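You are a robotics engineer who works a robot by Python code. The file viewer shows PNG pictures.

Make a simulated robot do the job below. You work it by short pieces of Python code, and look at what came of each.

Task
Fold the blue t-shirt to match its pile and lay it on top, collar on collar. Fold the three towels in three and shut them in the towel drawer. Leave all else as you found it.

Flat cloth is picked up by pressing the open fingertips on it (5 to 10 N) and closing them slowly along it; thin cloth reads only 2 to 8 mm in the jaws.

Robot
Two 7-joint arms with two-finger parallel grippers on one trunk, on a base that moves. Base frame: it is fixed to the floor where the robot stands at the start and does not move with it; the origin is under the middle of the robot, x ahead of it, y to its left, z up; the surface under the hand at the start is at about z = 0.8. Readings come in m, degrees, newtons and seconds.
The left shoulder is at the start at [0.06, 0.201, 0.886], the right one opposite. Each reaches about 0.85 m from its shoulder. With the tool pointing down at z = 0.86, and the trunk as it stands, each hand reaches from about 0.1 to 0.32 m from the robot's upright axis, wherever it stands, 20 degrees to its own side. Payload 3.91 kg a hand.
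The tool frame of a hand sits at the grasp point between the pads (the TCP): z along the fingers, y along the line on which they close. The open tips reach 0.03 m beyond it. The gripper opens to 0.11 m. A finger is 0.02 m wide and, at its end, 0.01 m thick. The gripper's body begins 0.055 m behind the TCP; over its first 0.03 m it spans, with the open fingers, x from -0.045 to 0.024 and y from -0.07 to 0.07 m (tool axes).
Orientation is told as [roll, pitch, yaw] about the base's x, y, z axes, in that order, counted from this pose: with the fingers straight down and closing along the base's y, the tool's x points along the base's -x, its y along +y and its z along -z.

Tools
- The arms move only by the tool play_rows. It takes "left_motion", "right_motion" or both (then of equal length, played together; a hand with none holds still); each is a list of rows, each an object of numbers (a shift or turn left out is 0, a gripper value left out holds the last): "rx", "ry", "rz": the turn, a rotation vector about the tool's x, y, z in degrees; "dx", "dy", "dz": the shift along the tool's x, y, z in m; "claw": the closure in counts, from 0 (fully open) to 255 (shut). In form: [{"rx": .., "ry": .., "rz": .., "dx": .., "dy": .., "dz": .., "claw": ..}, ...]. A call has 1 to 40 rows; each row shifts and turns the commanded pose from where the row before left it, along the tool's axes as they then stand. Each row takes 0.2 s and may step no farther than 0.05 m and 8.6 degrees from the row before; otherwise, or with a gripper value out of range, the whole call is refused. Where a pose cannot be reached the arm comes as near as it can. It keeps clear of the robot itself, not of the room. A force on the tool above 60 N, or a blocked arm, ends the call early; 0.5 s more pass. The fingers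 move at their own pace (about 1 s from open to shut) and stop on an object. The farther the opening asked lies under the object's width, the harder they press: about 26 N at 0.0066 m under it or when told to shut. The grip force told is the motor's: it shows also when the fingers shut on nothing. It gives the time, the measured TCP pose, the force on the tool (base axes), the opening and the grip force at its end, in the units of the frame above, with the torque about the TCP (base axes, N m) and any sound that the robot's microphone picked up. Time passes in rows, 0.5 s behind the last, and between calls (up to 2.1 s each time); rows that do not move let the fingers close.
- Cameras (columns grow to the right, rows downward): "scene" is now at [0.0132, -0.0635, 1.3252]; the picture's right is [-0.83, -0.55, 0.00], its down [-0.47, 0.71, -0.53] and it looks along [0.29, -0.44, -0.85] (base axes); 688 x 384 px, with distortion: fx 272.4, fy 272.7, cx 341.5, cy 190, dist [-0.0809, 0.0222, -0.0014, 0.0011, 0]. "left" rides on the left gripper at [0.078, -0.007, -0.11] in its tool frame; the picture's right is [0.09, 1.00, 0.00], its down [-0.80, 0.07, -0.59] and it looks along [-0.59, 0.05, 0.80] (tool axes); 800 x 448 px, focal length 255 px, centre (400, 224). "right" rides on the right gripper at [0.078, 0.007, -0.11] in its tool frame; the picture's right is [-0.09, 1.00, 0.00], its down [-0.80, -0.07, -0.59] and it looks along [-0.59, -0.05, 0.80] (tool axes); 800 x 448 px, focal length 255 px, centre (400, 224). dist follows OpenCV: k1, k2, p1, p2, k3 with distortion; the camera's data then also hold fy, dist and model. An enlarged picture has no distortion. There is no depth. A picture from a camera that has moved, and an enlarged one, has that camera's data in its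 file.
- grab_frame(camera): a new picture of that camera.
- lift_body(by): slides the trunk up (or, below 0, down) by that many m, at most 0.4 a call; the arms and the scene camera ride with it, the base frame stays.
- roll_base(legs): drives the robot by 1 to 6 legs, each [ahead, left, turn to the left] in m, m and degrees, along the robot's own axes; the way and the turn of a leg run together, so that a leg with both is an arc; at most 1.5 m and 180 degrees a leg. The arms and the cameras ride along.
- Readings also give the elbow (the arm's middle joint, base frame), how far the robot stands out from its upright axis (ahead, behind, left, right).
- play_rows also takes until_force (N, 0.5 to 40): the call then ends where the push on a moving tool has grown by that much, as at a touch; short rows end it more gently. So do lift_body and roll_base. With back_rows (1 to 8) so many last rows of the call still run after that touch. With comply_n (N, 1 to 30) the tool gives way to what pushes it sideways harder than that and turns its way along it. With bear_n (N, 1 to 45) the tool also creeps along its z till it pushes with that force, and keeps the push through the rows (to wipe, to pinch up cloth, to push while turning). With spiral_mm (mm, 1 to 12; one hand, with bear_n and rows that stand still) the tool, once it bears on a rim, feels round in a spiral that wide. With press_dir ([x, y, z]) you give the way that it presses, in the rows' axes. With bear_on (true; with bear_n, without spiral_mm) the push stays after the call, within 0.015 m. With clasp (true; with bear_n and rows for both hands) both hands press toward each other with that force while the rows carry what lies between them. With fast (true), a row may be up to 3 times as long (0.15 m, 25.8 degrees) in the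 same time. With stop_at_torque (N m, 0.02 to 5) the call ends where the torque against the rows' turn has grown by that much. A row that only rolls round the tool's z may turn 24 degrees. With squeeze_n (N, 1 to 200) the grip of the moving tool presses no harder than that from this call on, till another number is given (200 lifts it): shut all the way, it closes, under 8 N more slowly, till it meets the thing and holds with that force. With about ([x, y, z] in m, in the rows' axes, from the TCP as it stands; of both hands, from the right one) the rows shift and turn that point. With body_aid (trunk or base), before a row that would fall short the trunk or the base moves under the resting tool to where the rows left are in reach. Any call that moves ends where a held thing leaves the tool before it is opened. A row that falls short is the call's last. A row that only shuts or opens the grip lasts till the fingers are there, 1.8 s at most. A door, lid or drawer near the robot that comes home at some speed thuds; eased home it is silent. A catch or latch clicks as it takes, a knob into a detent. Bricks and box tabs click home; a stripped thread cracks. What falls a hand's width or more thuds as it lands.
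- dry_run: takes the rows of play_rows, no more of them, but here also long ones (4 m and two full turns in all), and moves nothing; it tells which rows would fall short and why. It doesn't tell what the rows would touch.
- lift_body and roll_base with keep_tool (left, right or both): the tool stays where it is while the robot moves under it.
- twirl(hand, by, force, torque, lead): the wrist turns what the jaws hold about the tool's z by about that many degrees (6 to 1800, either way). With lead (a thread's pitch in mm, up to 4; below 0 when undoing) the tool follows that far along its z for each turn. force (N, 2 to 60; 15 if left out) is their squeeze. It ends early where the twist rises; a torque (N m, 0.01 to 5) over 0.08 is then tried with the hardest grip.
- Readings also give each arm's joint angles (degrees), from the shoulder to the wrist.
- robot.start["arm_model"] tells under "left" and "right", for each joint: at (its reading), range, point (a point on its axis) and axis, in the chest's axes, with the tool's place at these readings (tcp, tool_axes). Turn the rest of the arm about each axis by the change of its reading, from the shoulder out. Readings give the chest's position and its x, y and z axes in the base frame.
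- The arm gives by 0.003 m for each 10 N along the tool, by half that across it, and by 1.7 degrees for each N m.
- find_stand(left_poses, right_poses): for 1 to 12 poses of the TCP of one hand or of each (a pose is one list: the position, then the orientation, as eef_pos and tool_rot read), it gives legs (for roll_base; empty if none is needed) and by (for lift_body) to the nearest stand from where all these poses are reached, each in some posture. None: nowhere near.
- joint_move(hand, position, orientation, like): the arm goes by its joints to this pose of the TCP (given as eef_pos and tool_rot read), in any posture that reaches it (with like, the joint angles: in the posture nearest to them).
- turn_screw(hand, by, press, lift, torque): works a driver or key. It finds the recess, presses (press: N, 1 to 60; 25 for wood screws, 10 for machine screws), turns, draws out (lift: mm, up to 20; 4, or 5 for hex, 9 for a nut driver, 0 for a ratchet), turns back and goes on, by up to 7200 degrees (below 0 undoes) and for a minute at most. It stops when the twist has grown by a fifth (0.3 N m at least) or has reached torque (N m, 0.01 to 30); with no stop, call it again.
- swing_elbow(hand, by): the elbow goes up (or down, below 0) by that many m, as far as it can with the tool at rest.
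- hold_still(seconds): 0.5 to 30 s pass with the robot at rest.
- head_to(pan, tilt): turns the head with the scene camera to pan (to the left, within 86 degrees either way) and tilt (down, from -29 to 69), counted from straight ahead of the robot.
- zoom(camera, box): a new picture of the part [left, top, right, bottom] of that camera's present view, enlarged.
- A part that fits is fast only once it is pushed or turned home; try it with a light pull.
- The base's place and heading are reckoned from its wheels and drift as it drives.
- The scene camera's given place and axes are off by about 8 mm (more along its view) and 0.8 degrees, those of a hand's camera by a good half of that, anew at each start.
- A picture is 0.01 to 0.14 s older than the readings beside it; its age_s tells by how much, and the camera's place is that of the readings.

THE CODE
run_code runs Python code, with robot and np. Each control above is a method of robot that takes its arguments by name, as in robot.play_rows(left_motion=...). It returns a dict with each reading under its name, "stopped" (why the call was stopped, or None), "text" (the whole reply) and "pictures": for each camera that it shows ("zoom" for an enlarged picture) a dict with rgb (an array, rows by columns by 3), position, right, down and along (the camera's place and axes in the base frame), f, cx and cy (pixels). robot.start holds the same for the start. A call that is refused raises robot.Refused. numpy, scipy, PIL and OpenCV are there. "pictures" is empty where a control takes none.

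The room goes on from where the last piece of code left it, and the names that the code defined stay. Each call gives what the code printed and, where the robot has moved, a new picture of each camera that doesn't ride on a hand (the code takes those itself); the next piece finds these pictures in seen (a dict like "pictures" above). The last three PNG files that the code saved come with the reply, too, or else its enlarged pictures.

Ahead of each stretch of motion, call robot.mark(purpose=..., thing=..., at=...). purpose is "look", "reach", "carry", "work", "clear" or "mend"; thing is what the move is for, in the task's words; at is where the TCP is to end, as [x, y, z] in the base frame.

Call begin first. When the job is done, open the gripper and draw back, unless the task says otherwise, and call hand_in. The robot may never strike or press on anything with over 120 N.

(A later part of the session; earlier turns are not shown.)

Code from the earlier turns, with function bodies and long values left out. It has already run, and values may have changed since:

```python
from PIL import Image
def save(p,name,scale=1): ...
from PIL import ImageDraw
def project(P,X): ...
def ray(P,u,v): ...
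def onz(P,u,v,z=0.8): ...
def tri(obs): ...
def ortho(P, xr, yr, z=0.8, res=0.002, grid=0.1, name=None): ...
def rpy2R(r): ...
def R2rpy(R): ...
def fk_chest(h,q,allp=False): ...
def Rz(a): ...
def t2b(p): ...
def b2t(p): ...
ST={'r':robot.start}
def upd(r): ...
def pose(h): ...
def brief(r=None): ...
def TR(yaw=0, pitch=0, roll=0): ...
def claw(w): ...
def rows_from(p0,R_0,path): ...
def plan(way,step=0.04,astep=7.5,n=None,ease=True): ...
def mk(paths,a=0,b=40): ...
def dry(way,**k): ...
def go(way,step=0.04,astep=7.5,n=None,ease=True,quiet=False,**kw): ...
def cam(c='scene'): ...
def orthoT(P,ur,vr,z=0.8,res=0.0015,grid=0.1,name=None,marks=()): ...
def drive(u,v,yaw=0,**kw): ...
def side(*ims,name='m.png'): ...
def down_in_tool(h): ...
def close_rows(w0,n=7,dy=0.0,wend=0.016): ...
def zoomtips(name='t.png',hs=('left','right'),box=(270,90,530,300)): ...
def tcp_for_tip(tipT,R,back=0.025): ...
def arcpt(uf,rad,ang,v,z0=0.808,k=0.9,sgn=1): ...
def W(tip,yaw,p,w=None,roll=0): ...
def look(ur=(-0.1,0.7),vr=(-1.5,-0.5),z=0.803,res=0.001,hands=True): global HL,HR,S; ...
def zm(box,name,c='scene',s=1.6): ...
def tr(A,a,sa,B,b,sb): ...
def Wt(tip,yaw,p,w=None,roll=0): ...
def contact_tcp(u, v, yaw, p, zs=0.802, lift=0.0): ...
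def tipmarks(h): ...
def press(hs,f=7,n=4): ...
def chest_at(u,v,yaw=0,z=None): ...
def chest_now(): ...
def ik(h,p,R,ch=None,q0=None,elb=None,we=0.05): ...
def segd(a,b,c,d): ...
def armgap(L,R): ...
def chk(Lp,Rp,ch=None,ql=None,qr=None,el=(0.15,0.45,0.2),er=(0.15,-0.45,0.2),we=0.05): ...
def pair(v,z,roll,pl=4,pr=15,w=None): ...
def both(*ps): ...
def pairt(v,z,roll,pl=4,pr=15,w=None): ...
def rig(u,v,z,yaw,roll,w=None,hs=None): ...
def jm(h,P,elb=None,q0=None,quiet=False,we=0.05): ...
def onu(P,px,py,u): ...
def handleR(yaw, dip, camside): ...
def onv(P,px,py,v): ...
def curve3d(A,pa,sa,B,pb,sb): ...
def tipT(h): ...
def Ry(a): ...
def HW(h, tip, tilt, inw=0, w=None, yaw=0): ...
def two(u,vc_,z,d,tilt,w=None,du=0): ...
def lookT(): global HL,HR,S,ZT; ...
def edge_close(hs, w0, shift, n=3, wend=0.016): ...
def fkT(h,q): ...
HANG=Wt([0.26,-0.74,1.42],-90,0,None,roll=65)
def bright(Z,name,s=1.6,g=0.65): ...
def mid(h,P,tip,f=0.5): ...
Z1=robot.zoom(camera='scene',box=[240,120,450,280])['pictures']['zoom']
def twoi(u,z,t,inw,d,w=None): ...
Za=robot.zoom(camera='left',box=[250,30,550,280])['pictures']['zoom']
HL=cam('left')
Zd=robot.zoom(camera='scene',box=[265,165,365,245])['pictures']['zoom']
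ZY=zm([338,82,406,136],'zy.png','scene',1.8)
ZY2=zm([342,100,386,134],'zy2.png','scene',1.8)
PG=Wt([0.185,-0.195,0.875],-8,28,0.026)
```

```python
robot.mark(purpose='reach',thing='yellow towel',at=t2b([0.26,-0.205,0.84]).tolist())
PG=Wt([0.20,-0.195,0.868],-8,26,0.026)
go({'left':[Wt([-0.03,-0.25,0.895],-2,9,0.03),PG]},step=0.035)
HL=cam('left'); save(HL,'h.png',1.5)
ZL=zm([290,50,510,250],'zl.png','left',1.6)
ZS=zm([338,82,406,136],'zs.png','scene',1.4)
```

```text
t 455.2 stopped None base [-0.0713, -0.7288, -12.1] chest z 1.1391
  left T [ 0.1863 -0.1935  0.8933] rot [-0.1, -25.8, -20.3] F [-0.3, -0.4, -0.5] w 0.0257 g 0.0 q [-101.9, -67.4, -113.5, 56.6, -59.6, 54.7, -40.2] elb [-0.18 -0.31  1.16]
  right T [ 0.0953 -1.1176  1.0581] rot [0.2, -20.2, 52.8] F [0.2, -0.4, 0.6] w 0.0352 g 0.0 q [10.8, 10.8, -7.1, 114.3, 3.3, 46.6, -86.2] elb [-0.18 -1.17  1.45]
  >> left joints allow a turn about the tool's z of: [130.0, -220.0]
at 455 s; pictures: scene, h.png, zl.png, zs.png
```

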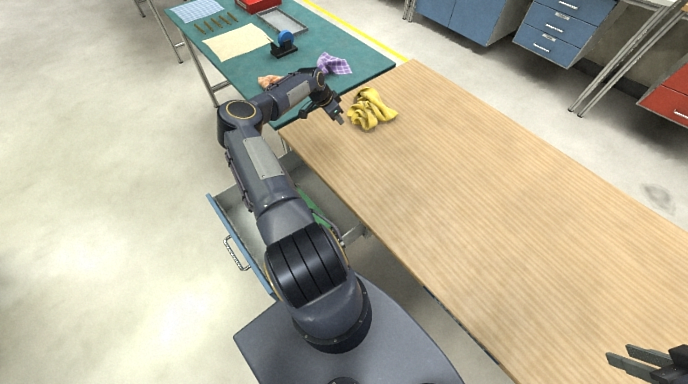

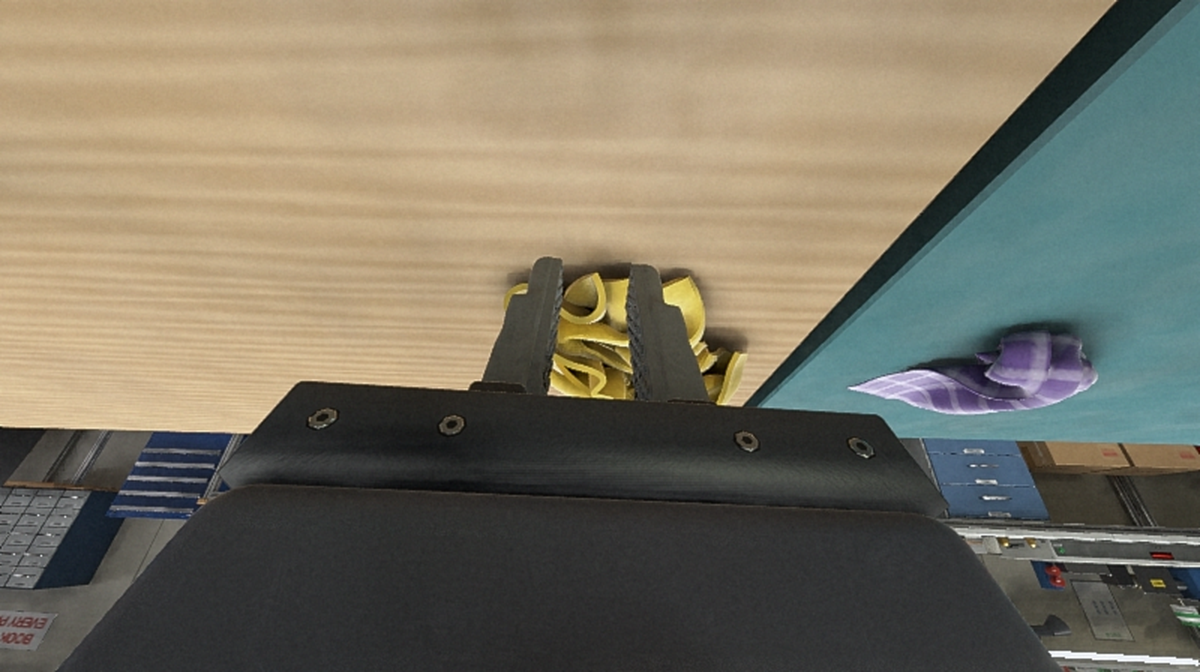

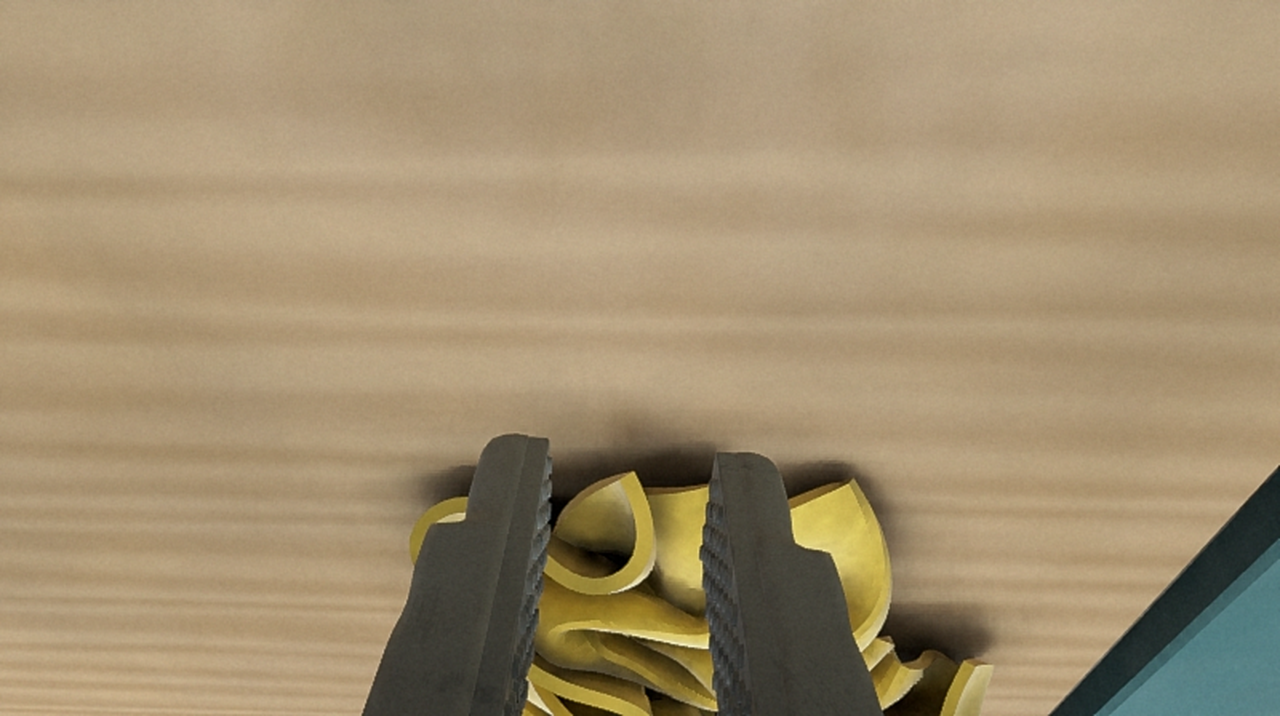

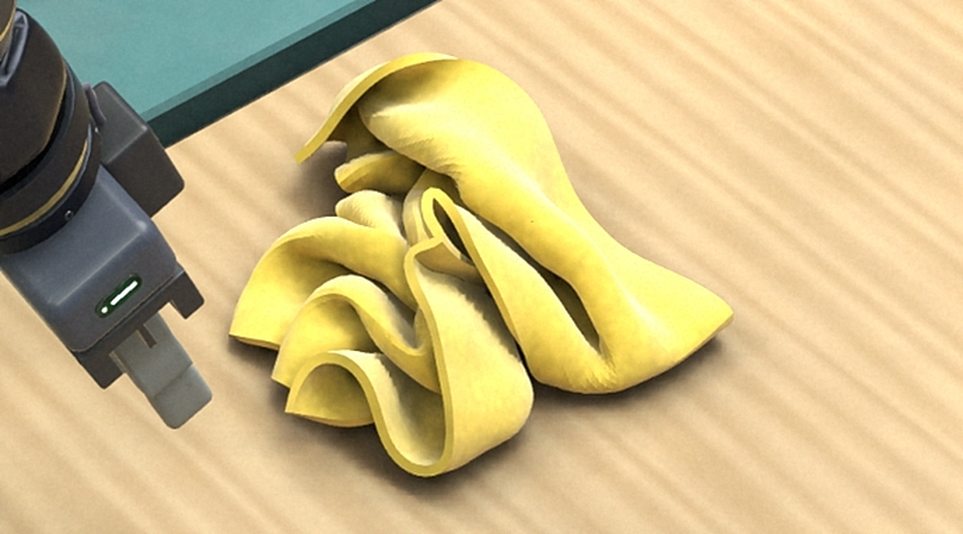

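```python
ZL2=zm([325,165,505,266],'zl2.png','left',1.8)
K=tr(ZY2,(384,478),1.8,ZL,(632,473),1.6)
print('3rd pleat'); tr(ZY2,(268,321),1.8,ZL,(852,480),1.6)
print('K2'); tr(ZY,(385,207),1.8,ZL,(982,663),1.6)
for X,e,b in curve3d(ZY2,[(400,435),(425,395),(460,367),(500,370),(540,405)],1.8,ZL,[(632,473),(644,510),(648,545),(632,575),(600,588),(565,578),(545,560)],1.6): print('arch',b2t(X).round(3),round(e,4),b.round(0))
for X,e,b in curve3d(ZY2,[(430,490),(480,500),(520,503),(555,498)],1.8,ZL,[(632,473),(600,485),(572,503),(556,530)],1.6): print('low',b2t(X).round(3),round(e,4),b.round(0))
print('U',[onz(ZY2,670/1.8,603/1.8,z) is None or b2t(onz(ZY2,670/1.8,603/1.8,z)).round(3) for z in (0.805,0.815)])
```

```text
[ 0.2581 -0.204   0.8124] [0.002 0.002]
3rd pleat
[ 0.2788 -0.1442  0.7993] [0.0026 0.0026]
K2
[ 0.3608 -0.0913  0.8161] [0.0044 0.0044]
arch [ 0.263 -0.202  0.816] 0.0 [637. 490.]
arch [ 0.252 -0.22   0.847] 0.0 [553. 567.]
arch [ 0.265 -0.216  0.843] 0.0 [577. 582.]
arch [ 0.274 -0.217  0.838] 0.0 [579. 582.]
arch [ 0.301 -0.202  0.802] 0.0 [646. 525.]
low [ 0.262 -0.213  0.813] 0.002 [600. 485.]
low [ 0.275 -0.214  0.804] 0.002 [600. 485.]
low [ 0.285 -0.216  0.797] 0.0015 [600. 485.]
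low [ 0.294 -0.216  0.792] 0.0003 [600. 485.]
U [array([ 0.282, -0.262,  0.805]), array([ 0.274, -0.269,  0.815])]
at 455 s; pictures: zl2.png
```

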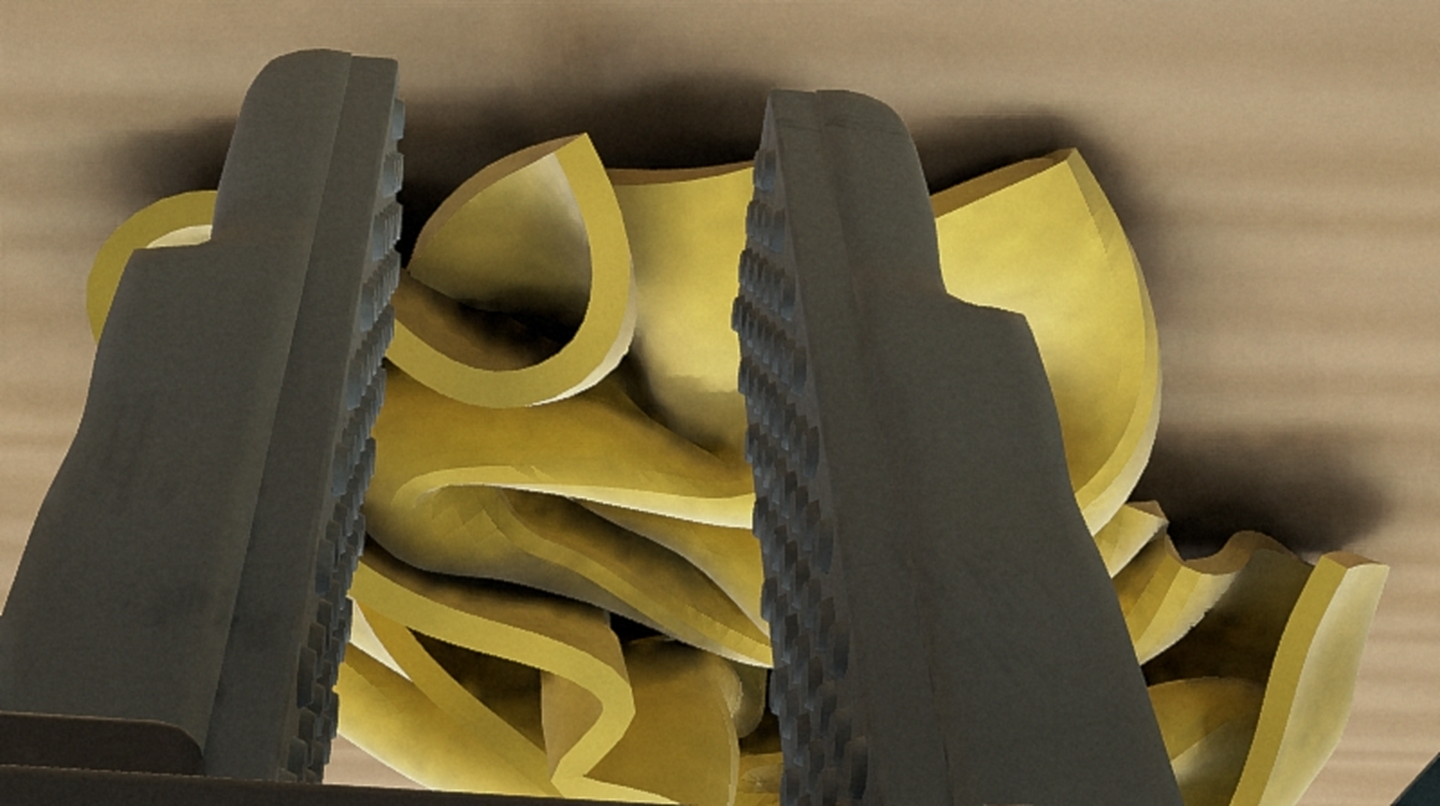

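```python
a=tr(ZY2,(638,160),1.8,ZL2,(618,700),1.8); b=tr(ZY2,(697,127),1.8,ZL2,(562,785),1.8)
pts=[]
for X,e,bb in curve3d(ZY2,[(715,560),(712,450),(690,330),(665,240)],1.8,ZL2,[(100,300),(130,380),(360,585),(450,620),(560,660),(618,700)],1.8): print('hem',b2t(X).round(3),round(e,4),bb.round(0))
tr(ZY2,(668,603),1.8,ZL2,(120,230),1.8); tr(ZY2,(600,545),1.8,ZL2,(205,208),1.8)
tr(ZY2,(480,366),1.8,ZL2,(520,388),1.8); tr(ZY2,(384,478),1.8,ZL2,(582,137),1.8); tr(ZY2,(540,500),1.8,ZL2,(425,240),1.8)
Zc=zm([280,85,360,135],'zc.png','scene',1.6)
p,R=pose('left'); I=Image.open('zc.png'); D=ImageDraw.Draw(I)
for x in (0.06,0.08,0.10,0.12):
    for z in (-0.09,-0.11,-0.13,-0.15):
        c=project(Zc,p+R@np.array([x,-0.025,z]))*1.6; D.ellipse([c[0]-2,c[1]-2,c[0]+2,c[1]+2],fill=(255,0,0))
I.save('zc.png')
```

```text
[ 0.3218 -0.2028  0.8571] [0.003 0.003]
[ 0.329  -0.2106  0.8665] [0.0031 0.0031]
hem [ 0.287 -0.268  0.819] 0.0003 [100. 300.]
hem [ 0.294 -0.257  0.834] 0.0001 [183. 427.]
hem [ 0.303 -0.24   0.846] 0.0002 [316. 546.]
hem [ 0.311 -0.223  0.853] 0.0 [449. 620.]
[ 0.2784 -0.2648  0.8116] [0.0017 0.0017]
[ 0.2722 -0.2504  0.8161] [0.0013 0.0013]
[ 0.2747 -0.2117  0.8371] [0.0019 0.0019]
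[ 0.258  -0.2041  0.8126] [0.0021 0.0021]
[ 0.2798 -0.2262  0.811 ] [0.0031 0.0031]
at 455 s; pictures: zc.png
```

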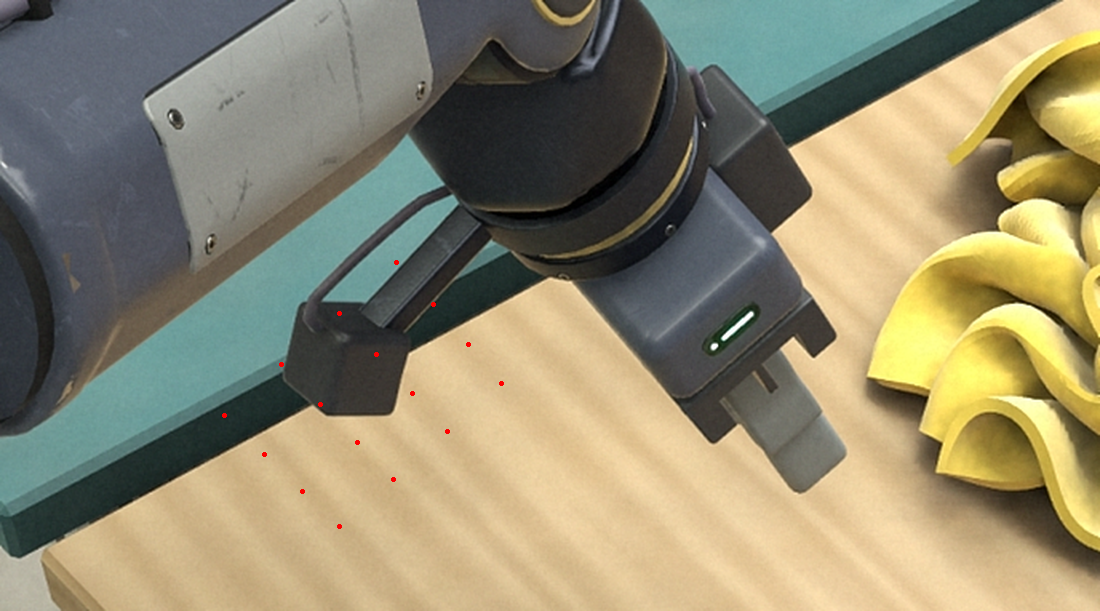

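```python
P1=Wt([0.243,-0.199,0.828],-21,50,0.022)
way={'left':[Wt([0.222,-0.195,0.846],-15,40,0.024),P1]}
dry({'left':way['left']+[Wt([0.279,-0.212,0.812],-21,50,0.022)]})
go(way,step=0.02)
ZL3=zm([310,125,490,226],'zl3.png','left',1.7)
ZS=zm([335,95,395,140],'zs.png','scene',1.6)
print(project(ZL3,t2b([0.258,-0.204,0.8126]))*1.7)
```

```text
rows 6 every row is in reach
t 456.8 stopped None base [-0.0713, -0.7288, -12.1] chest z 1.1391
  left T [ 0.2228 -0.1905  0.8484] rot [0.6, -50.0, -33.7] F [-0.4, -0.4, -0.8] w 0.0216 g 0.0 q [-103.5, -83.6, -102.5, 37.5, -40.3, 56.3, -81.9] elb [-0.16 -0.32  1.06]
  right T [ 0.0952 -1.1176  1.0578] rot [0.2, -20.2, 52.8] F [0.1, -0.2, 0.7] w 0.0352 g 0.0 q [10.9, 10.8, -7.1, 114.3, 3.3, 46.6, -86.2] elb [-0.18 -1.17  1.45]
  >> left joints allow a turn about the tool's z of: [90.0, -270.0]
[682.48745214 344.04925762]
at 457 s; pictures: scene, zl3.png, zs.png
```

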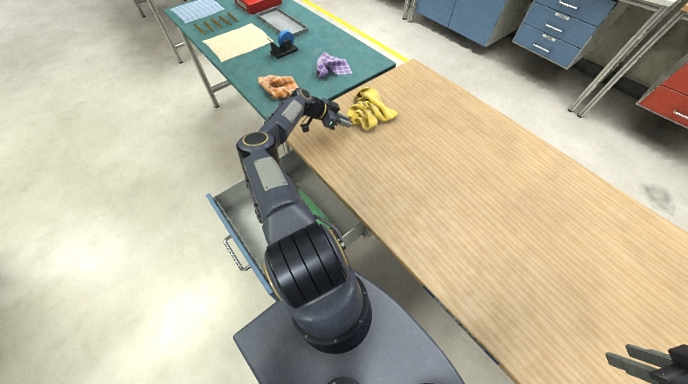

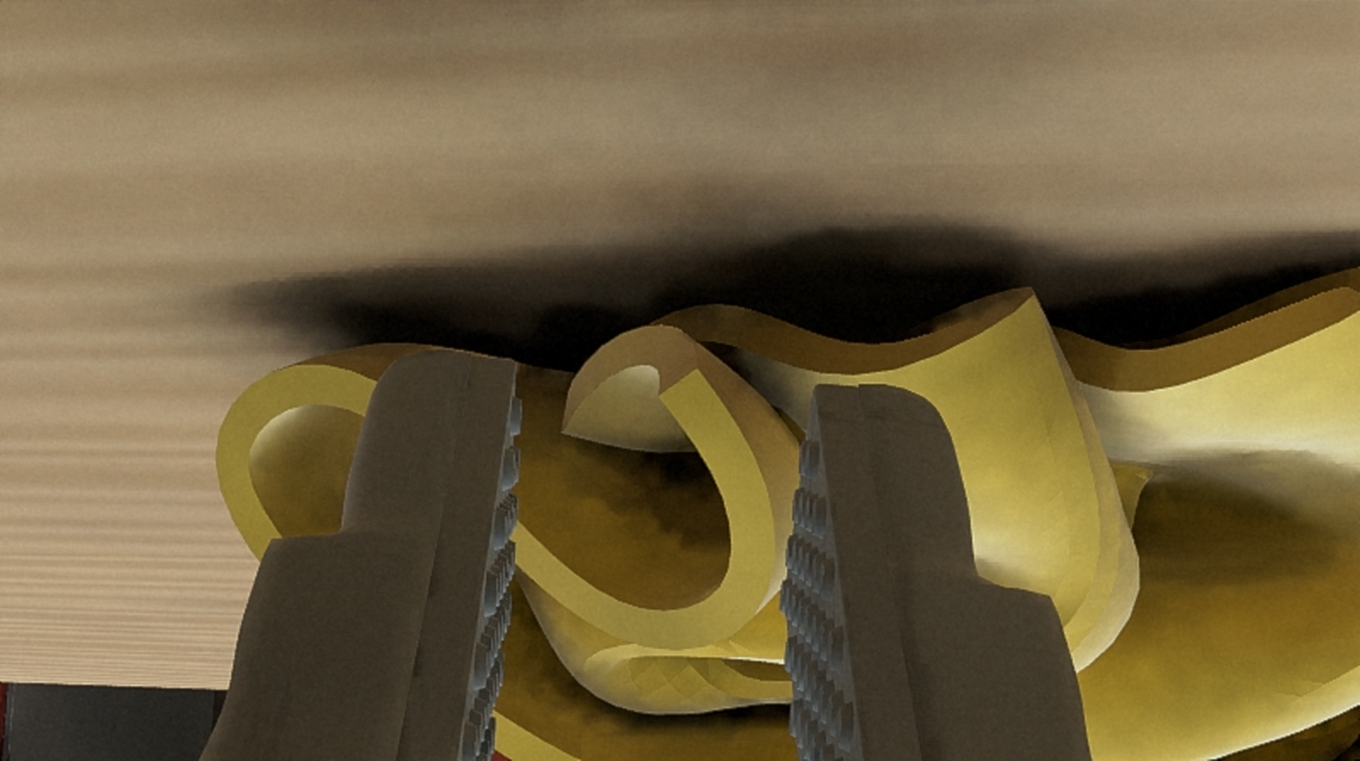

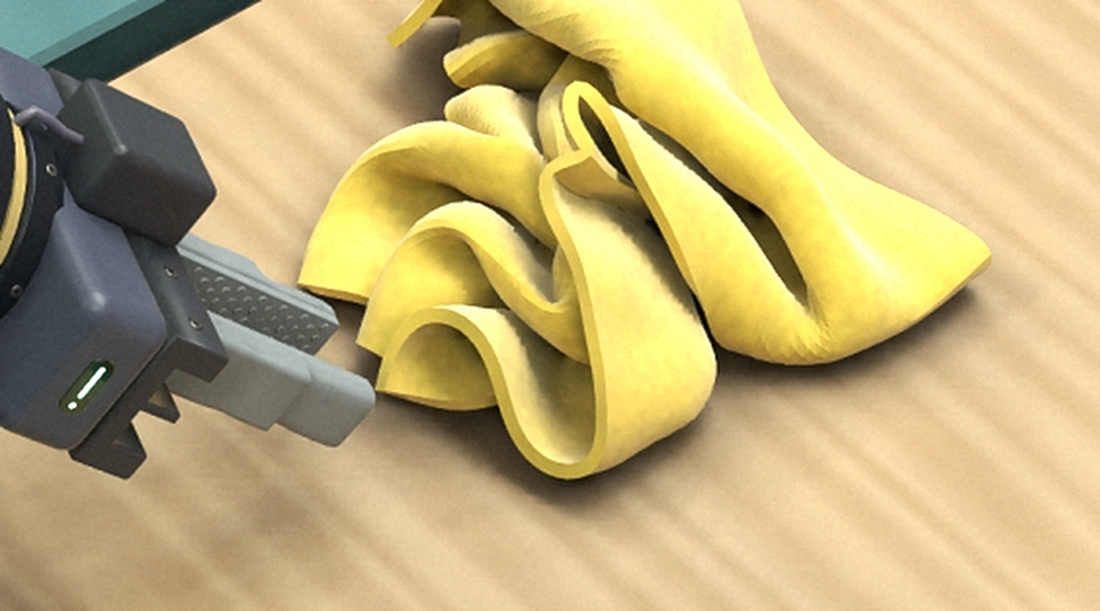

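```python
K=tr(ZL2,(573,145),1.8,ZL3,(680,383),1.7)
A_=tr(ZL2,(520,388),1.8,ZL3,(680,627),1.7)
tr(ZL2,(412,262),1.8,ZL3,(565,432),1.7); tr(ZL2,(1073,150),1.8,ZL3,(1345,285),1.7); tr(ZY2,(355,410),1.8,ZL3,(1032,290),1.7)
p,R=pose('left'); print('K tool',(R.T@(t2b(K)-p)).round(4),'arch',(R.T@(t2b(A_)-p)).round(4))
print(np.round([project(ZL3,t2b(x))*1.7 for x in tipmarks('left')]))
```

```text
[ 0.258  -0.2041  0.8162] [0. 0.]
[ 0.2819 -0.2111  0.8352] [0.0005 0.0005]
[ 0.2866 -0.227   0.8134] [0.0004 0.0004]
[ 0.2736 -0.1454  0.8051] [0.0015 0.0015]
[ 0.2736 -0.1766  0.8017] [0.0026 0.0026]
K tool [ 0.0004 -0.0002  0.0496] arch [-0.03    0.0019  0.0564]
[[546. 585.]
 [430. 576.]
 [557. 371.]
 [431. 361.]
 [796. 603.]
 [911. 611.]
 [826. 392.]
 [949. 402.]]
at 457 s; pictures: none, as the robot has not moved
```

```python
go({'left':[Wt([0.262,-0.2028,0.816],-21,50,0.022),Wt([0.280,-0.2095,0.812],-21,50,0.022)]},step=0.012)
ZL3=zm([310,125,490,226],'zl3.png','left',1.7)
ZS=zm([335,95,395,140],'zs.png','scene',1.6)
```

```text
t 458.8 stopped None base [-0.0713, -0.7288, -12.1] chest z 1.1389
  left T [ 0.2578 -0.2019  0.8314] rot [-0.5, -50.2, -32.8] F [-0.2, -0.3, -0.6] w 0.0216 g 0.1 q [-112.0, -83.5, -116.5, 27.8, -24.2, 55.7, -87.3] elb [-0.12 -0.33  1.07]
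  right T [ 0.0953 -1.1177  1.0581] rot [0.2, -20.2, 52.8] F [0.3, 0.0, 0.4] w 0.0352 g 0.1 q [10.8, 10.7, -7.1, 114.3, 3.3, 46.7, -86.2] elb [-0.18 -1.17  1.45]
  >> left joints allow a turn about the tool's z of: [80.0, -260.0]
at 459 s; pictures: scene, zl3.png, zs.png
```

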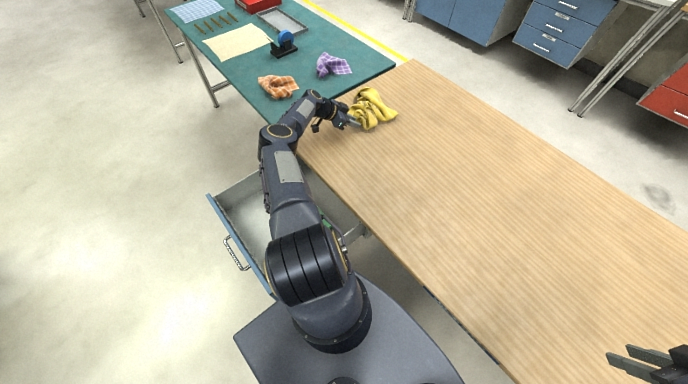

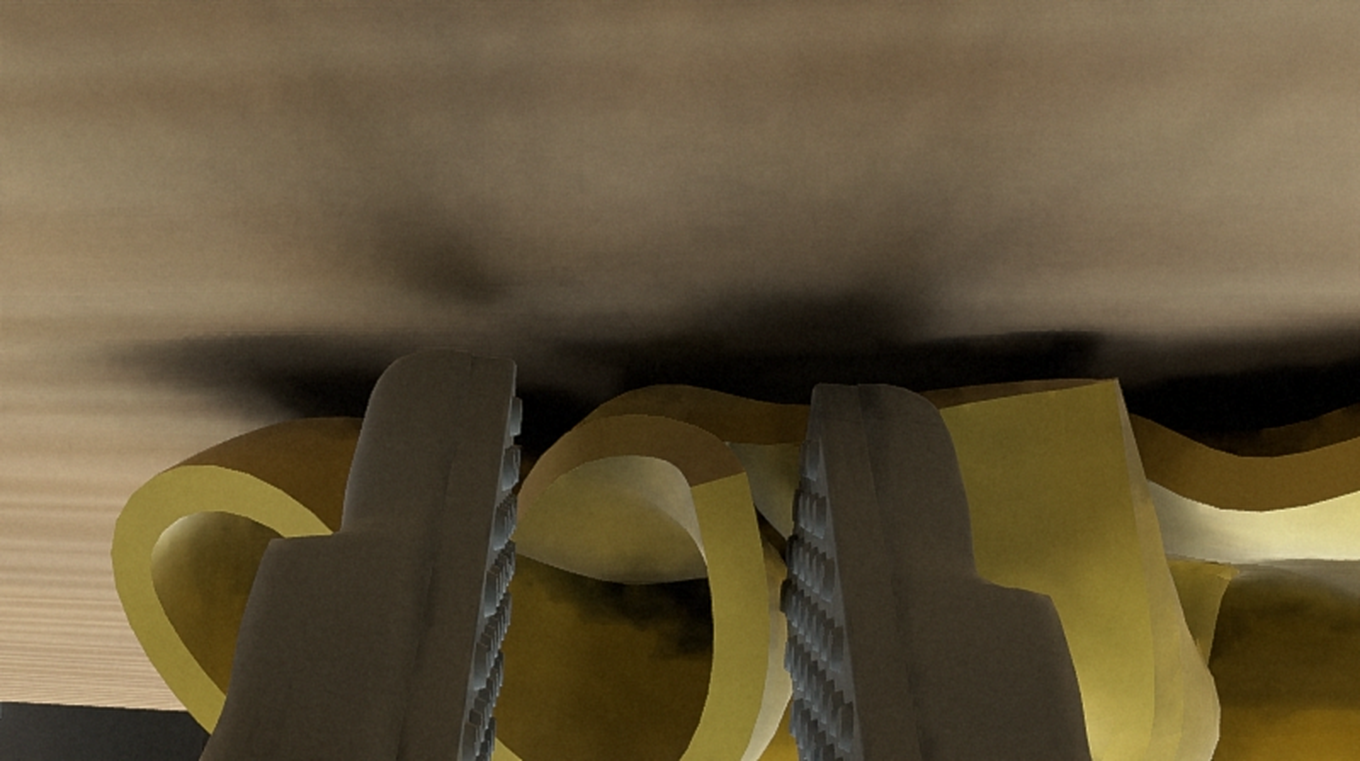

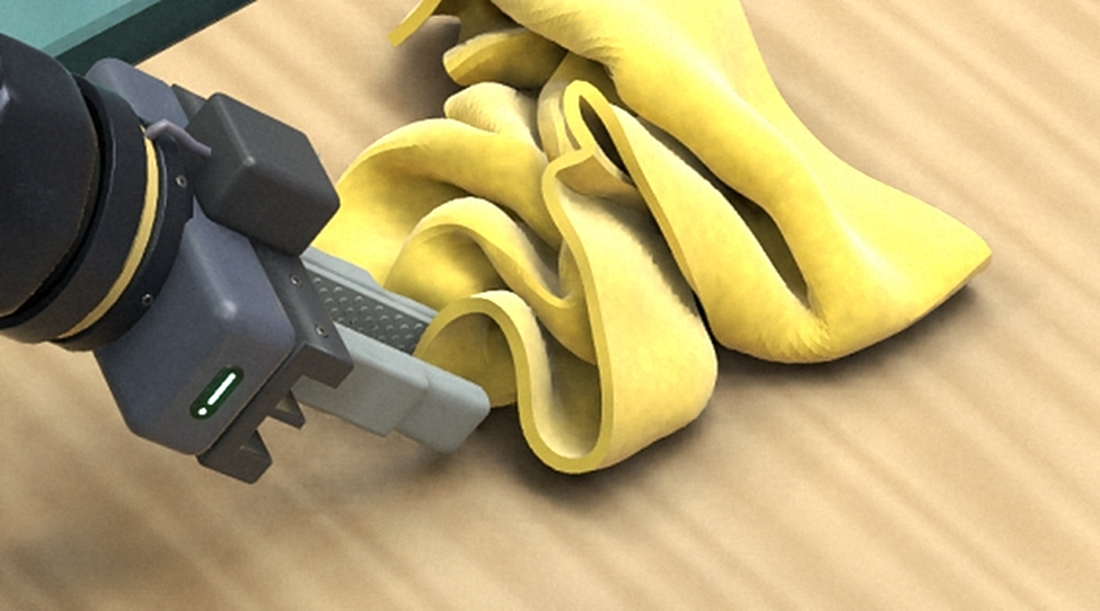

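```python
ZL4=zm([310,150,490,251],'zl4.png','left',1.7)
ZS2=zm([345,112,377,132],'zs.png','scene',1.6)
p,R=pose('left')
I=Image.open('zs.png'); D=ImageDraw.Draw(I)
for x in tipmarks('left'):
    c=project(ZS2,t2b(x))*1.6; D.ellipse([c[0]-3,c[1]-3,c[0]+3,c[1]+3],fill=(255,0,0))
I.save('zs.png')
d=ray(ZL3,720/1.7,480/1.7); o=np.array(ZL3['position'])
for s in (0.13,0.14,0.15,0.16): X=o+d*s; print(s,(R.T@(X-p)).round(4),b2t(X).round(3),project(ZS2,X)*1.6)
```

```text
0.13 [0.016  0.0011 0.0032] [ 0.251 -0.198  0.817] [293.38421679 306.22905277]
0.14 [0.0112 0.0017 0.0119] [ 0.26  -0.201  0.815] [346.22280795 299.14770141]
0.15 [0.0065 0.0023 0.0207] [ 0.27  -0.204  0.813] [398.70106999 292.11464084]
0.16 [0.0017 0.0029 0.0295] [ 0.279 -0.207  0.811] [450.82267623 285.12937875]
at 459 s; pictures: zl4.png, zs.png
```

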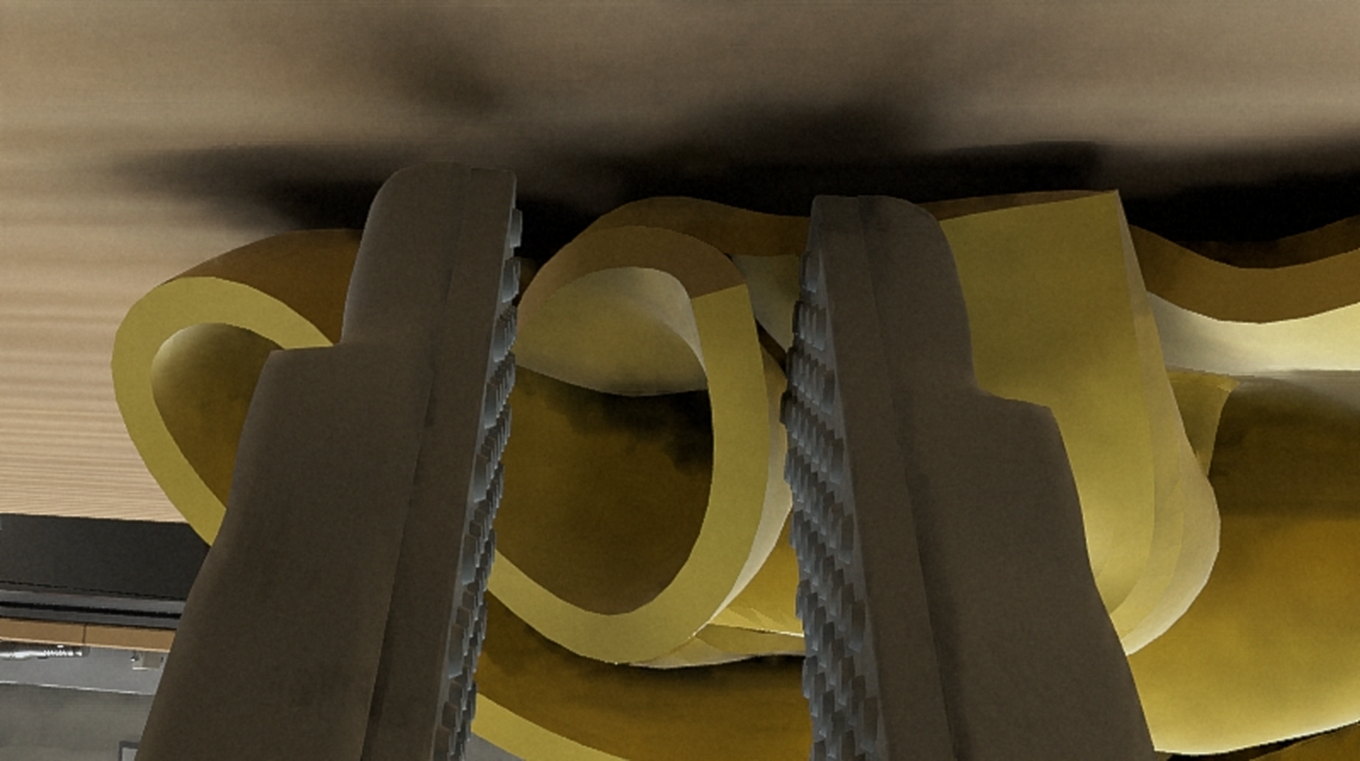

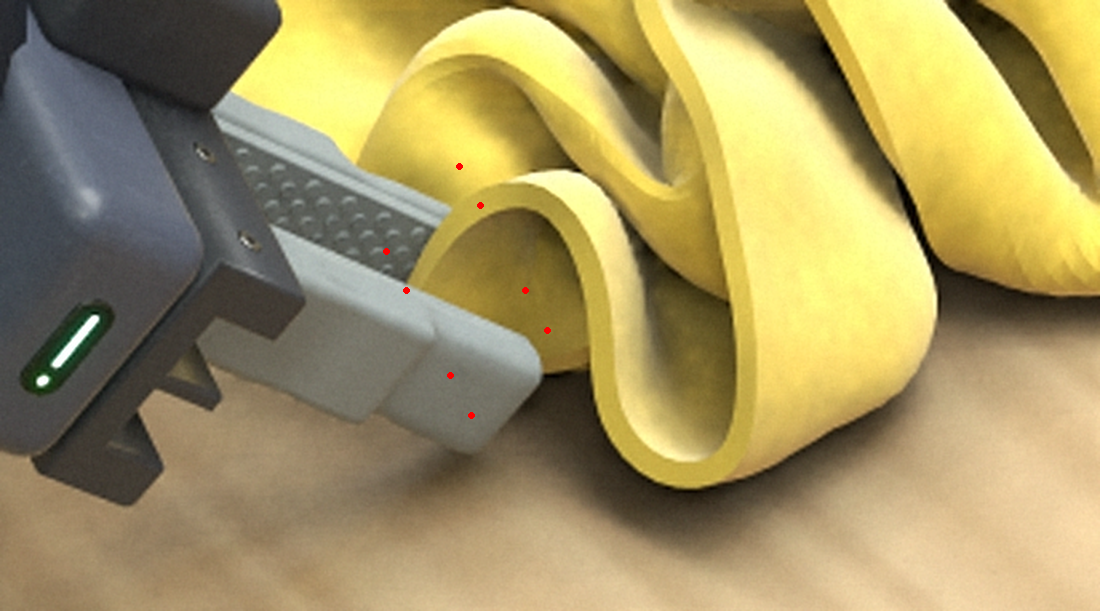

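```python
r=edge_close(['left'],0.022,[0.0065,-0.0005,0.0],n=2,wend=0.014)
ZL4=zm([310,135,490,236],'zl4.png','left',1.7)
ZS2=zm([345,112,377,132],'zs.png','scene',1.6)
```

```text
t 460.2 stopped None base [-0.0713, -0.7288, -12.1] chest z 1.1389
  left T [ 0.2646 -0.2021  0.8311] rot [-0.1, -50.3, -33.1] F [-0.3, 0.0, -0.8] w 0.0027 g 26.6 q [-113.5, -84.2, -116.3, 25.3, -24.3, 56.4, -87.7] elb [-0.11 -0.34  1.07]
  right T [ 0.0953 -1.1177  1.0581] rot [0.2, -20.2, 52.8] F [0.2, -0.1, 0.5] w 0.0352 g 0.1 q [10.8, 10.7, -7.1, 114.3, 3.3, 46.7, -86.2] elb [-0.18 -1.17  1.45]
  >> left joints allow a turn about the tool's z of: [80.0, -260.0]
at 460 s; pictures: scene, zl4.png, zs.png
```

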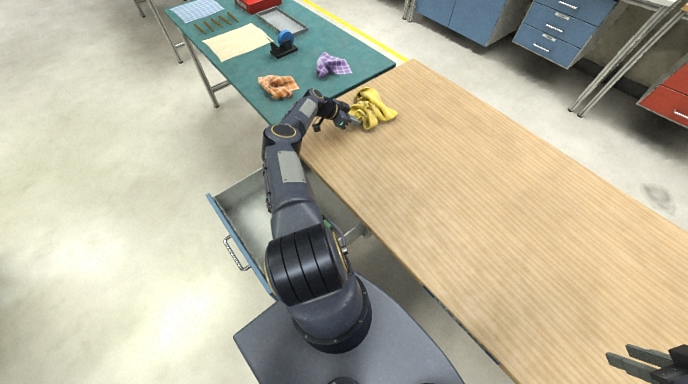

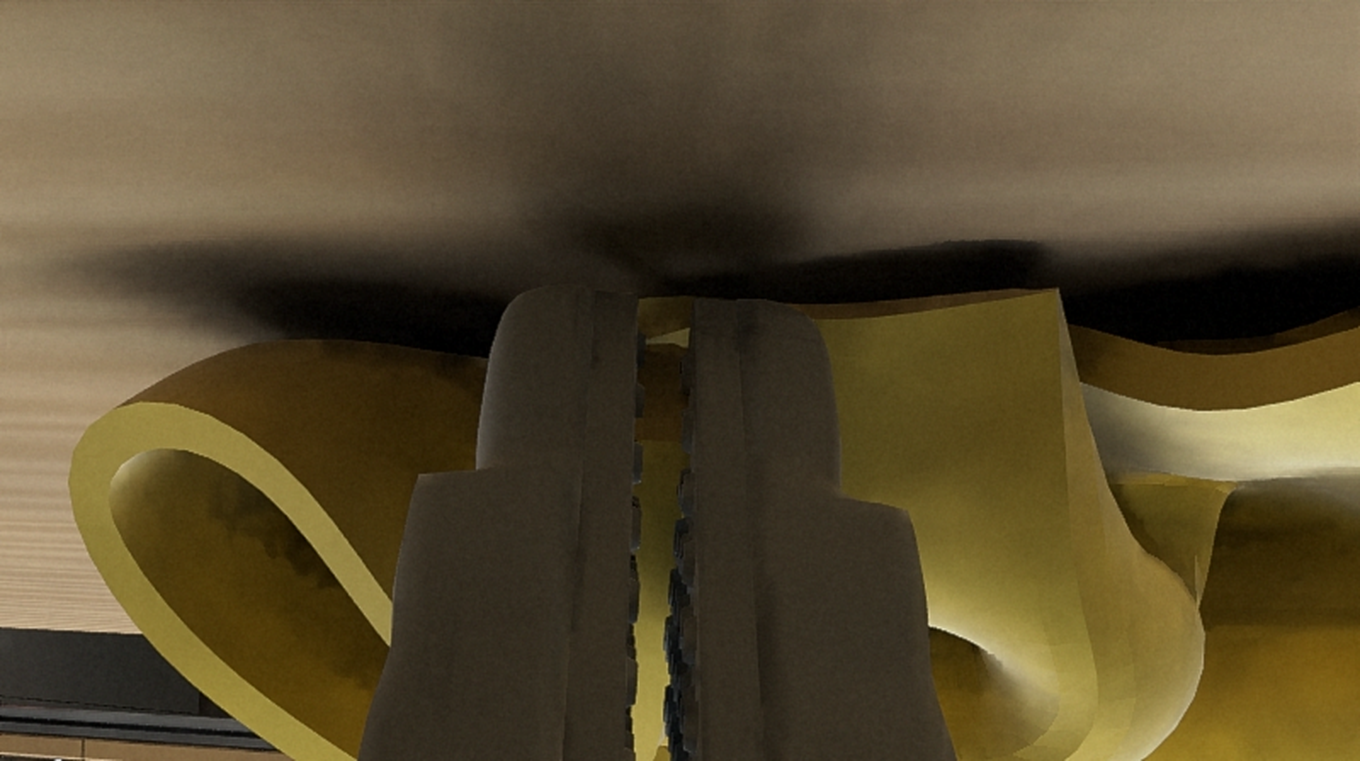

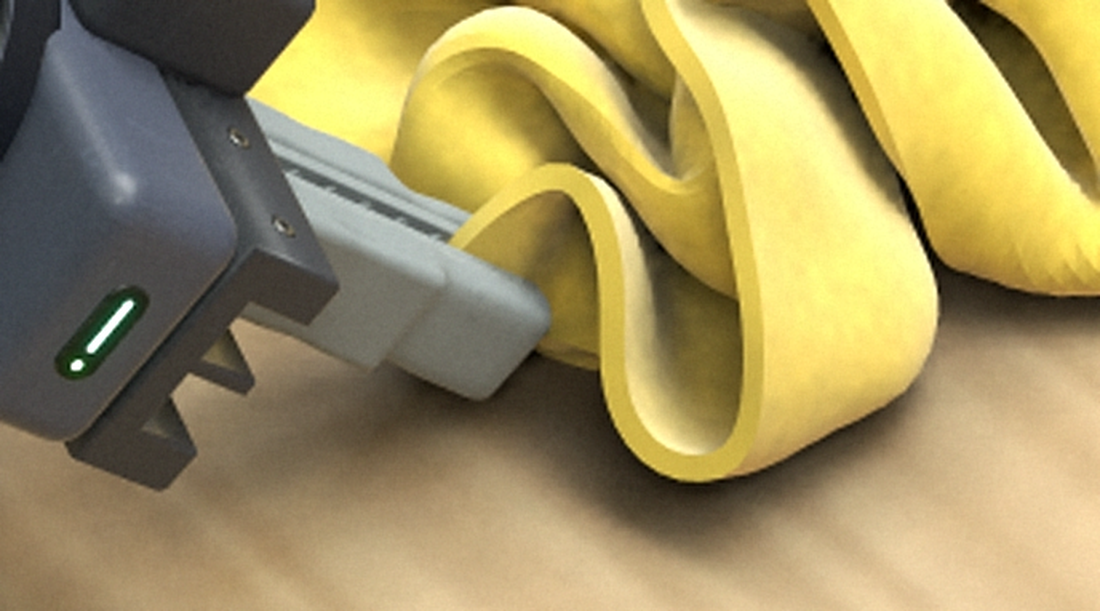

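```python
H2=HW('left',[0.24,-0.735,1.41],60,0,None,yaw=-20)
for path in ([([0.27,-0.25,0.95],0.15),([0.20,-0.38,1.15],0.4),([0.14,-0.55,1.35],0.7)],[([0.27,-0.25,0.95],0.1),([0.16,-0.36,1.15],0.3),([0.05,-0.52,1.32],0.5),([0.10,-0.66,1.40],0.8)]):
    dry({'left':[mid('left',H2,t,f) for t,f in path]+[H2]})
c,Rc=chest_now()
qn=np.array(ST['r']['left_joint angles'])
qt,e1,e2,pts=ik('left',H2[0],H2[1],None,[-35.6,8,3,84,-62,50,-39],(0.12,0.40,0.3),0.02); print(qt.round(0),e1,e2,b2t(pts[1]))
for P0 in [Wt([0.27,-0.26,0.98],-21,48),Wt([0.25,-0.33,1.12],-21,45)]:
    q0,e1,e2,_=ik('left',P0[0],P0[1],None,qn); print('start',q0.round(0),round(e1,4))
    for t in np.linspace(0,1,9):
        a,e,w,z=fkT('left',q0+(qt-q0)*t); print('  ',round(t,2),a.round(2),'elb',e.round(2),'wr',w.round(2),z.round(2))
```

```text
rows 26 every row is in reach
rows 29 every row is in reach
[-10.   3.  21.  83. -29.  44. -79.] 1.5006302164637906e-07 5.740122592697692e-05 [-0.22057589 -0.52485096  1.45655683]
start [-104.  -58. -118.   61.  -23.   47.  -66.] 0.0
   0.0 [ 0.27 -0.26  0.98] elb [-0.17 -0.31  1.21] wr [ 0.11 -0.2   1.14] [ 0.69 -0.27 -0.67]
   0.12 [ 0.24 -0.21  1.13] elb [-0.23 -0.32  1.25] wr [ 0.05 -0.18  1.25] [ 0.84 -0.15 -0.52]
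   0.25 [ 0.21 -0.21  1.27] elb [-0.28 -0.34  1.29] wr [-0.01 -0.2   1.36] [ 0.92 -0.05 -0.38]
   0.38 [ 0.17 -0.26  1.4 ] elb [-0.31 -0.37  1.34] wr [-0.05 -0.26  1.46] [ 0.96 -0.   -0.27]
   0.5 [ 0.16 -0.34  1.49] elb [-0.33 -0.41  1.38] wr [-0.07 -0.34  1.54] [ 0.98 -0.   -0.21]
   0.62 [ 0.17 -0.45  1.53] elb [-0.32 -0.45  1.41] wr [-0.06 -0.43  1.58] [ 0.98 -0.05 -0.21]
   0.75 [ 0.2  -0.55  1.52] elb [-0.3  -0.49  1.44] wr [-0.03 -0.53  1.58] [ 0.95 -0.11 -0.28]
   0.88 [ 0.22 -0.65  1.47] elb [-0.26 -0.51  1.45] wr [ 0.01 -0.61  1.56] [ 0.9  -0.2  -0.38]
   1.0 [ 0.24 -0.73  1.41] elb [-0.22 -0.52  1.46] wr [ 0.05 -0.67  1.53] [ 0.81 -0.3  -0.5 ]
start [-101.  -37. -115.   74.  -18.   50.  -52.] 0.0
   0.0 [ 0.25 -0.33  1.12] elb [-0.2  -0.36  1.33] wr [ 0.09 -0.27  1.29] [ 0.66 -0.25 -0.71]
   0.12 [ 0.24 -0.33  1.22] elb [-0.24 -0.37  1.35] wr [ 0.06 -0.28  1.36] [ 0.77 -0.19 -0.61]
   0.25 [ 0.22 -0.35  1.31] elb [-0.27 -0.39  1.37] wr [ 0.02 -0.32  1.44] [ 0.85 -0.13 -0.51]
   0.38 [ 0.21 -0.39  1.39] elb [-0.29 -0.42  1.39] wr [ 0.   -0.37  1.49] [ 0.89 -0.1  -0.44]
   0.5 [ 0.21 -0.45  1.44] elb [-0.3  -0.45  1.42] wr [-0.01 -0.43  1.53] [ 0.91 -0.09 -0.4 ]
   0.62 [ 0.21 -0.53  1.46] elb [-0.29 -0.48  1.43] wr [-0.   -0.5   1.55] [ 0.91 -0.11 -0.39]
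   0.75 [ 0.22 -0.6   1.46] elb [-0.27 -0.5   1.45] wr [ 0.01 -0.57  1.56] [ 0.9  -0.15 -0.41]
   0.88 [ 0.23 -0.67  1.44] elb [-0.25 -0.52  1.45] wr [ 0.03 -0.62  1.55] [ 0.86 -0.21 -0.45]
   1.0 [ 0.24 -0.73  1.41] elb [-0.22 -0.52  1.46] wr [ 0.05 -0.67  1.53] [ 0.81 -0.3  -0.5 ]
at 460 s; pictures: scene
```

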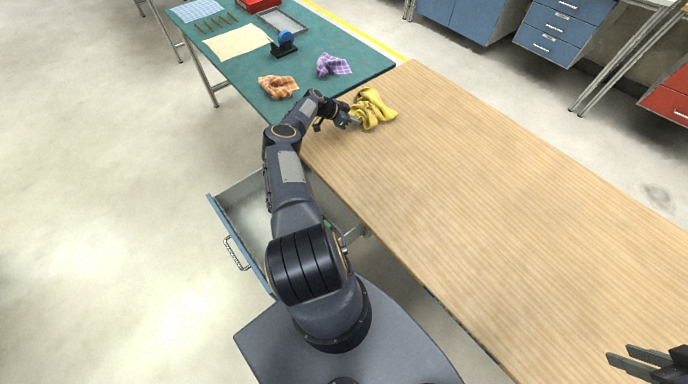

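```python
robot.mark(purpose='work',thing='yellow towel',at=np.asarray(H2[0]).tolist())
go({'left':[Wt([0.275,-0.235,0.90],-21,49),Wt([0.255,-0.30,1.06],-21,46),Wt([0.25,-0.33,1.14],-21,45)]},step=0.035,quiet=True)
print(ST['r']['left_gripper_width'],ST['r']['stopped'])
r=upd(robot.joint_move(hand='left',position=np.asarray(H2[0]).tolist(),orientation=R2rpy(H2[1]).tolist(),like=qt.tolist())); brief(r)
r=upd(robot.head_to(pan=0,tilt=42))
Z1=robot.zoom(camera='scene',box=[230,90,380,270])['pictures']['zoom']; bright(Z1,'z1.png',1.8,1)
HL=cam('left'); bright(HL,'h.png',1.5,0.8)
```

```text
0.0027 None
Traceback (most recent call last):
  File "code146", line 4, in <module>
    r=upd(robot.joint_move(hand='left',position=np.asarray(H2[0]).tolist(),orientation=R2rpy(H2[1]).tolist(),like=qt.tolist())); brief(r)
          ~~~~~~~~~~~~~~~~^^^^^^^^^^^^^^^^^^^^^^^^^^^^^^^^^^^^^^^^^^^^^^^^^^^^^^^^^^^^^^^^^^^^^^^^^^^^^^^^^^^^^^^^^^^^^^^^^^^^
Refused: it found no way there; nothing moved
at 463 s; pictures: scene
```

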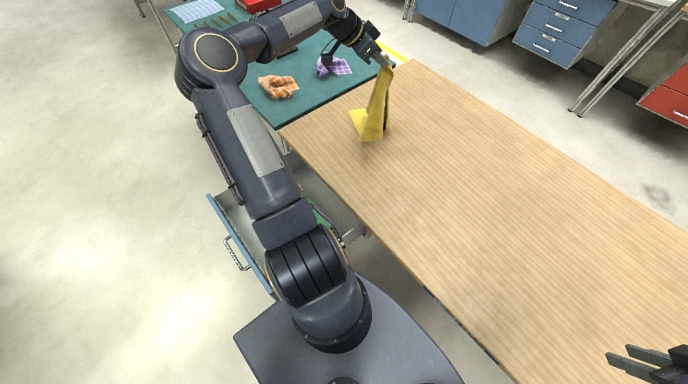

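```python
brief()
way={'left':[mid('left',H2,[0.21,-0.43,1.27],0.3),mid('left',H2,[0.17,-0.58,1.38],0.65),H2]}
dry(way)
dry({'left':way['left']+[two(0.31,-0.84,1.28,0.24,45)[0],two(0.43,-0.84,1.2,0.25,50)[0],two(0.01,-0.84,0.885,0.25,0)[0]]})
```

```text
t 463.2 stopped None base [-0.0713, -0.7288, -12.1] chest z 1.1396
  left T [ 0.2323 -0.3232  1.1621] rot [-0.4, -44.7, -32.9] F [-0.4, -0.5, -1.1] w 0.0027 g 25.8 q [-102.5, -34.9, -115.2, 71.8, -16.5, 52.7, -51.7] elb [-0.2  -0.37  1.33]
  right T [ 0.0954 -1.1179  1.0579] rot [0.2, -20.2, 52.8] F [0.1, -0.2, 0.3] w 0.0352 g 0.1 q [10.9, 10.9, -7.1, 114.3, 3.3, 46.6, -86.2] elb [-0.18 -1.17  1.45]
  >> left joints allow a turn about the tool's z of: [140.0, -240.0]
rows 16 every row is in reach
rows 42 every row is in reach
at 466 s; pictures: scene
```

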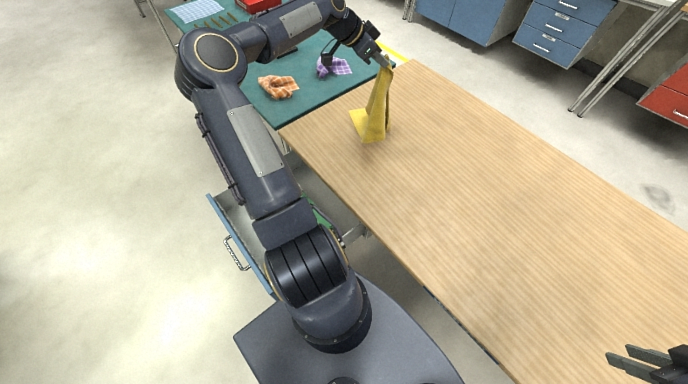

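```python
go(way,step=0.035)
r=upd(robot.head_to(pan=0,tilt=42))
Z1=robot.zoom(camera='scene',box=[230,90,380,270])['pictures']['zoom']; bright(Z1,'z1.png',1.8,1)
HL=cam('left'); bright(HL,'h.png',1.5,0.8)
```

```text
t 470.5 stopped None base [-0.0713, -0.7288, -12.1] chest z 1.1402
  left T [ 0.2147 -0.7258  1.4245] rot [60.1, 0.1, -122.2] F [0.0, -0.3, -1.3] w 0.0027 g 26.1 q [-55.7, 2.9, -28.6, 84.3, -22.8, 42.0, -83.3] elb [-0.23 -0.54  1.46]
  right T [ 0.0953 -1.1189  1.0577] rot [0.2, -20.2, 52.7] F [0.1, -0.2, 0.4] w 0.0352 g 0.0 q [10.9, 10.9, -7.2, 114.3, 3.4, 46.5, -86.3] elb [-0.18 -1.17  1.45]
  >> left joints allow a turn about the tool's z of: [90.0, -310.0]
at 473 s; pictures: scene, z1.png, h.png
```

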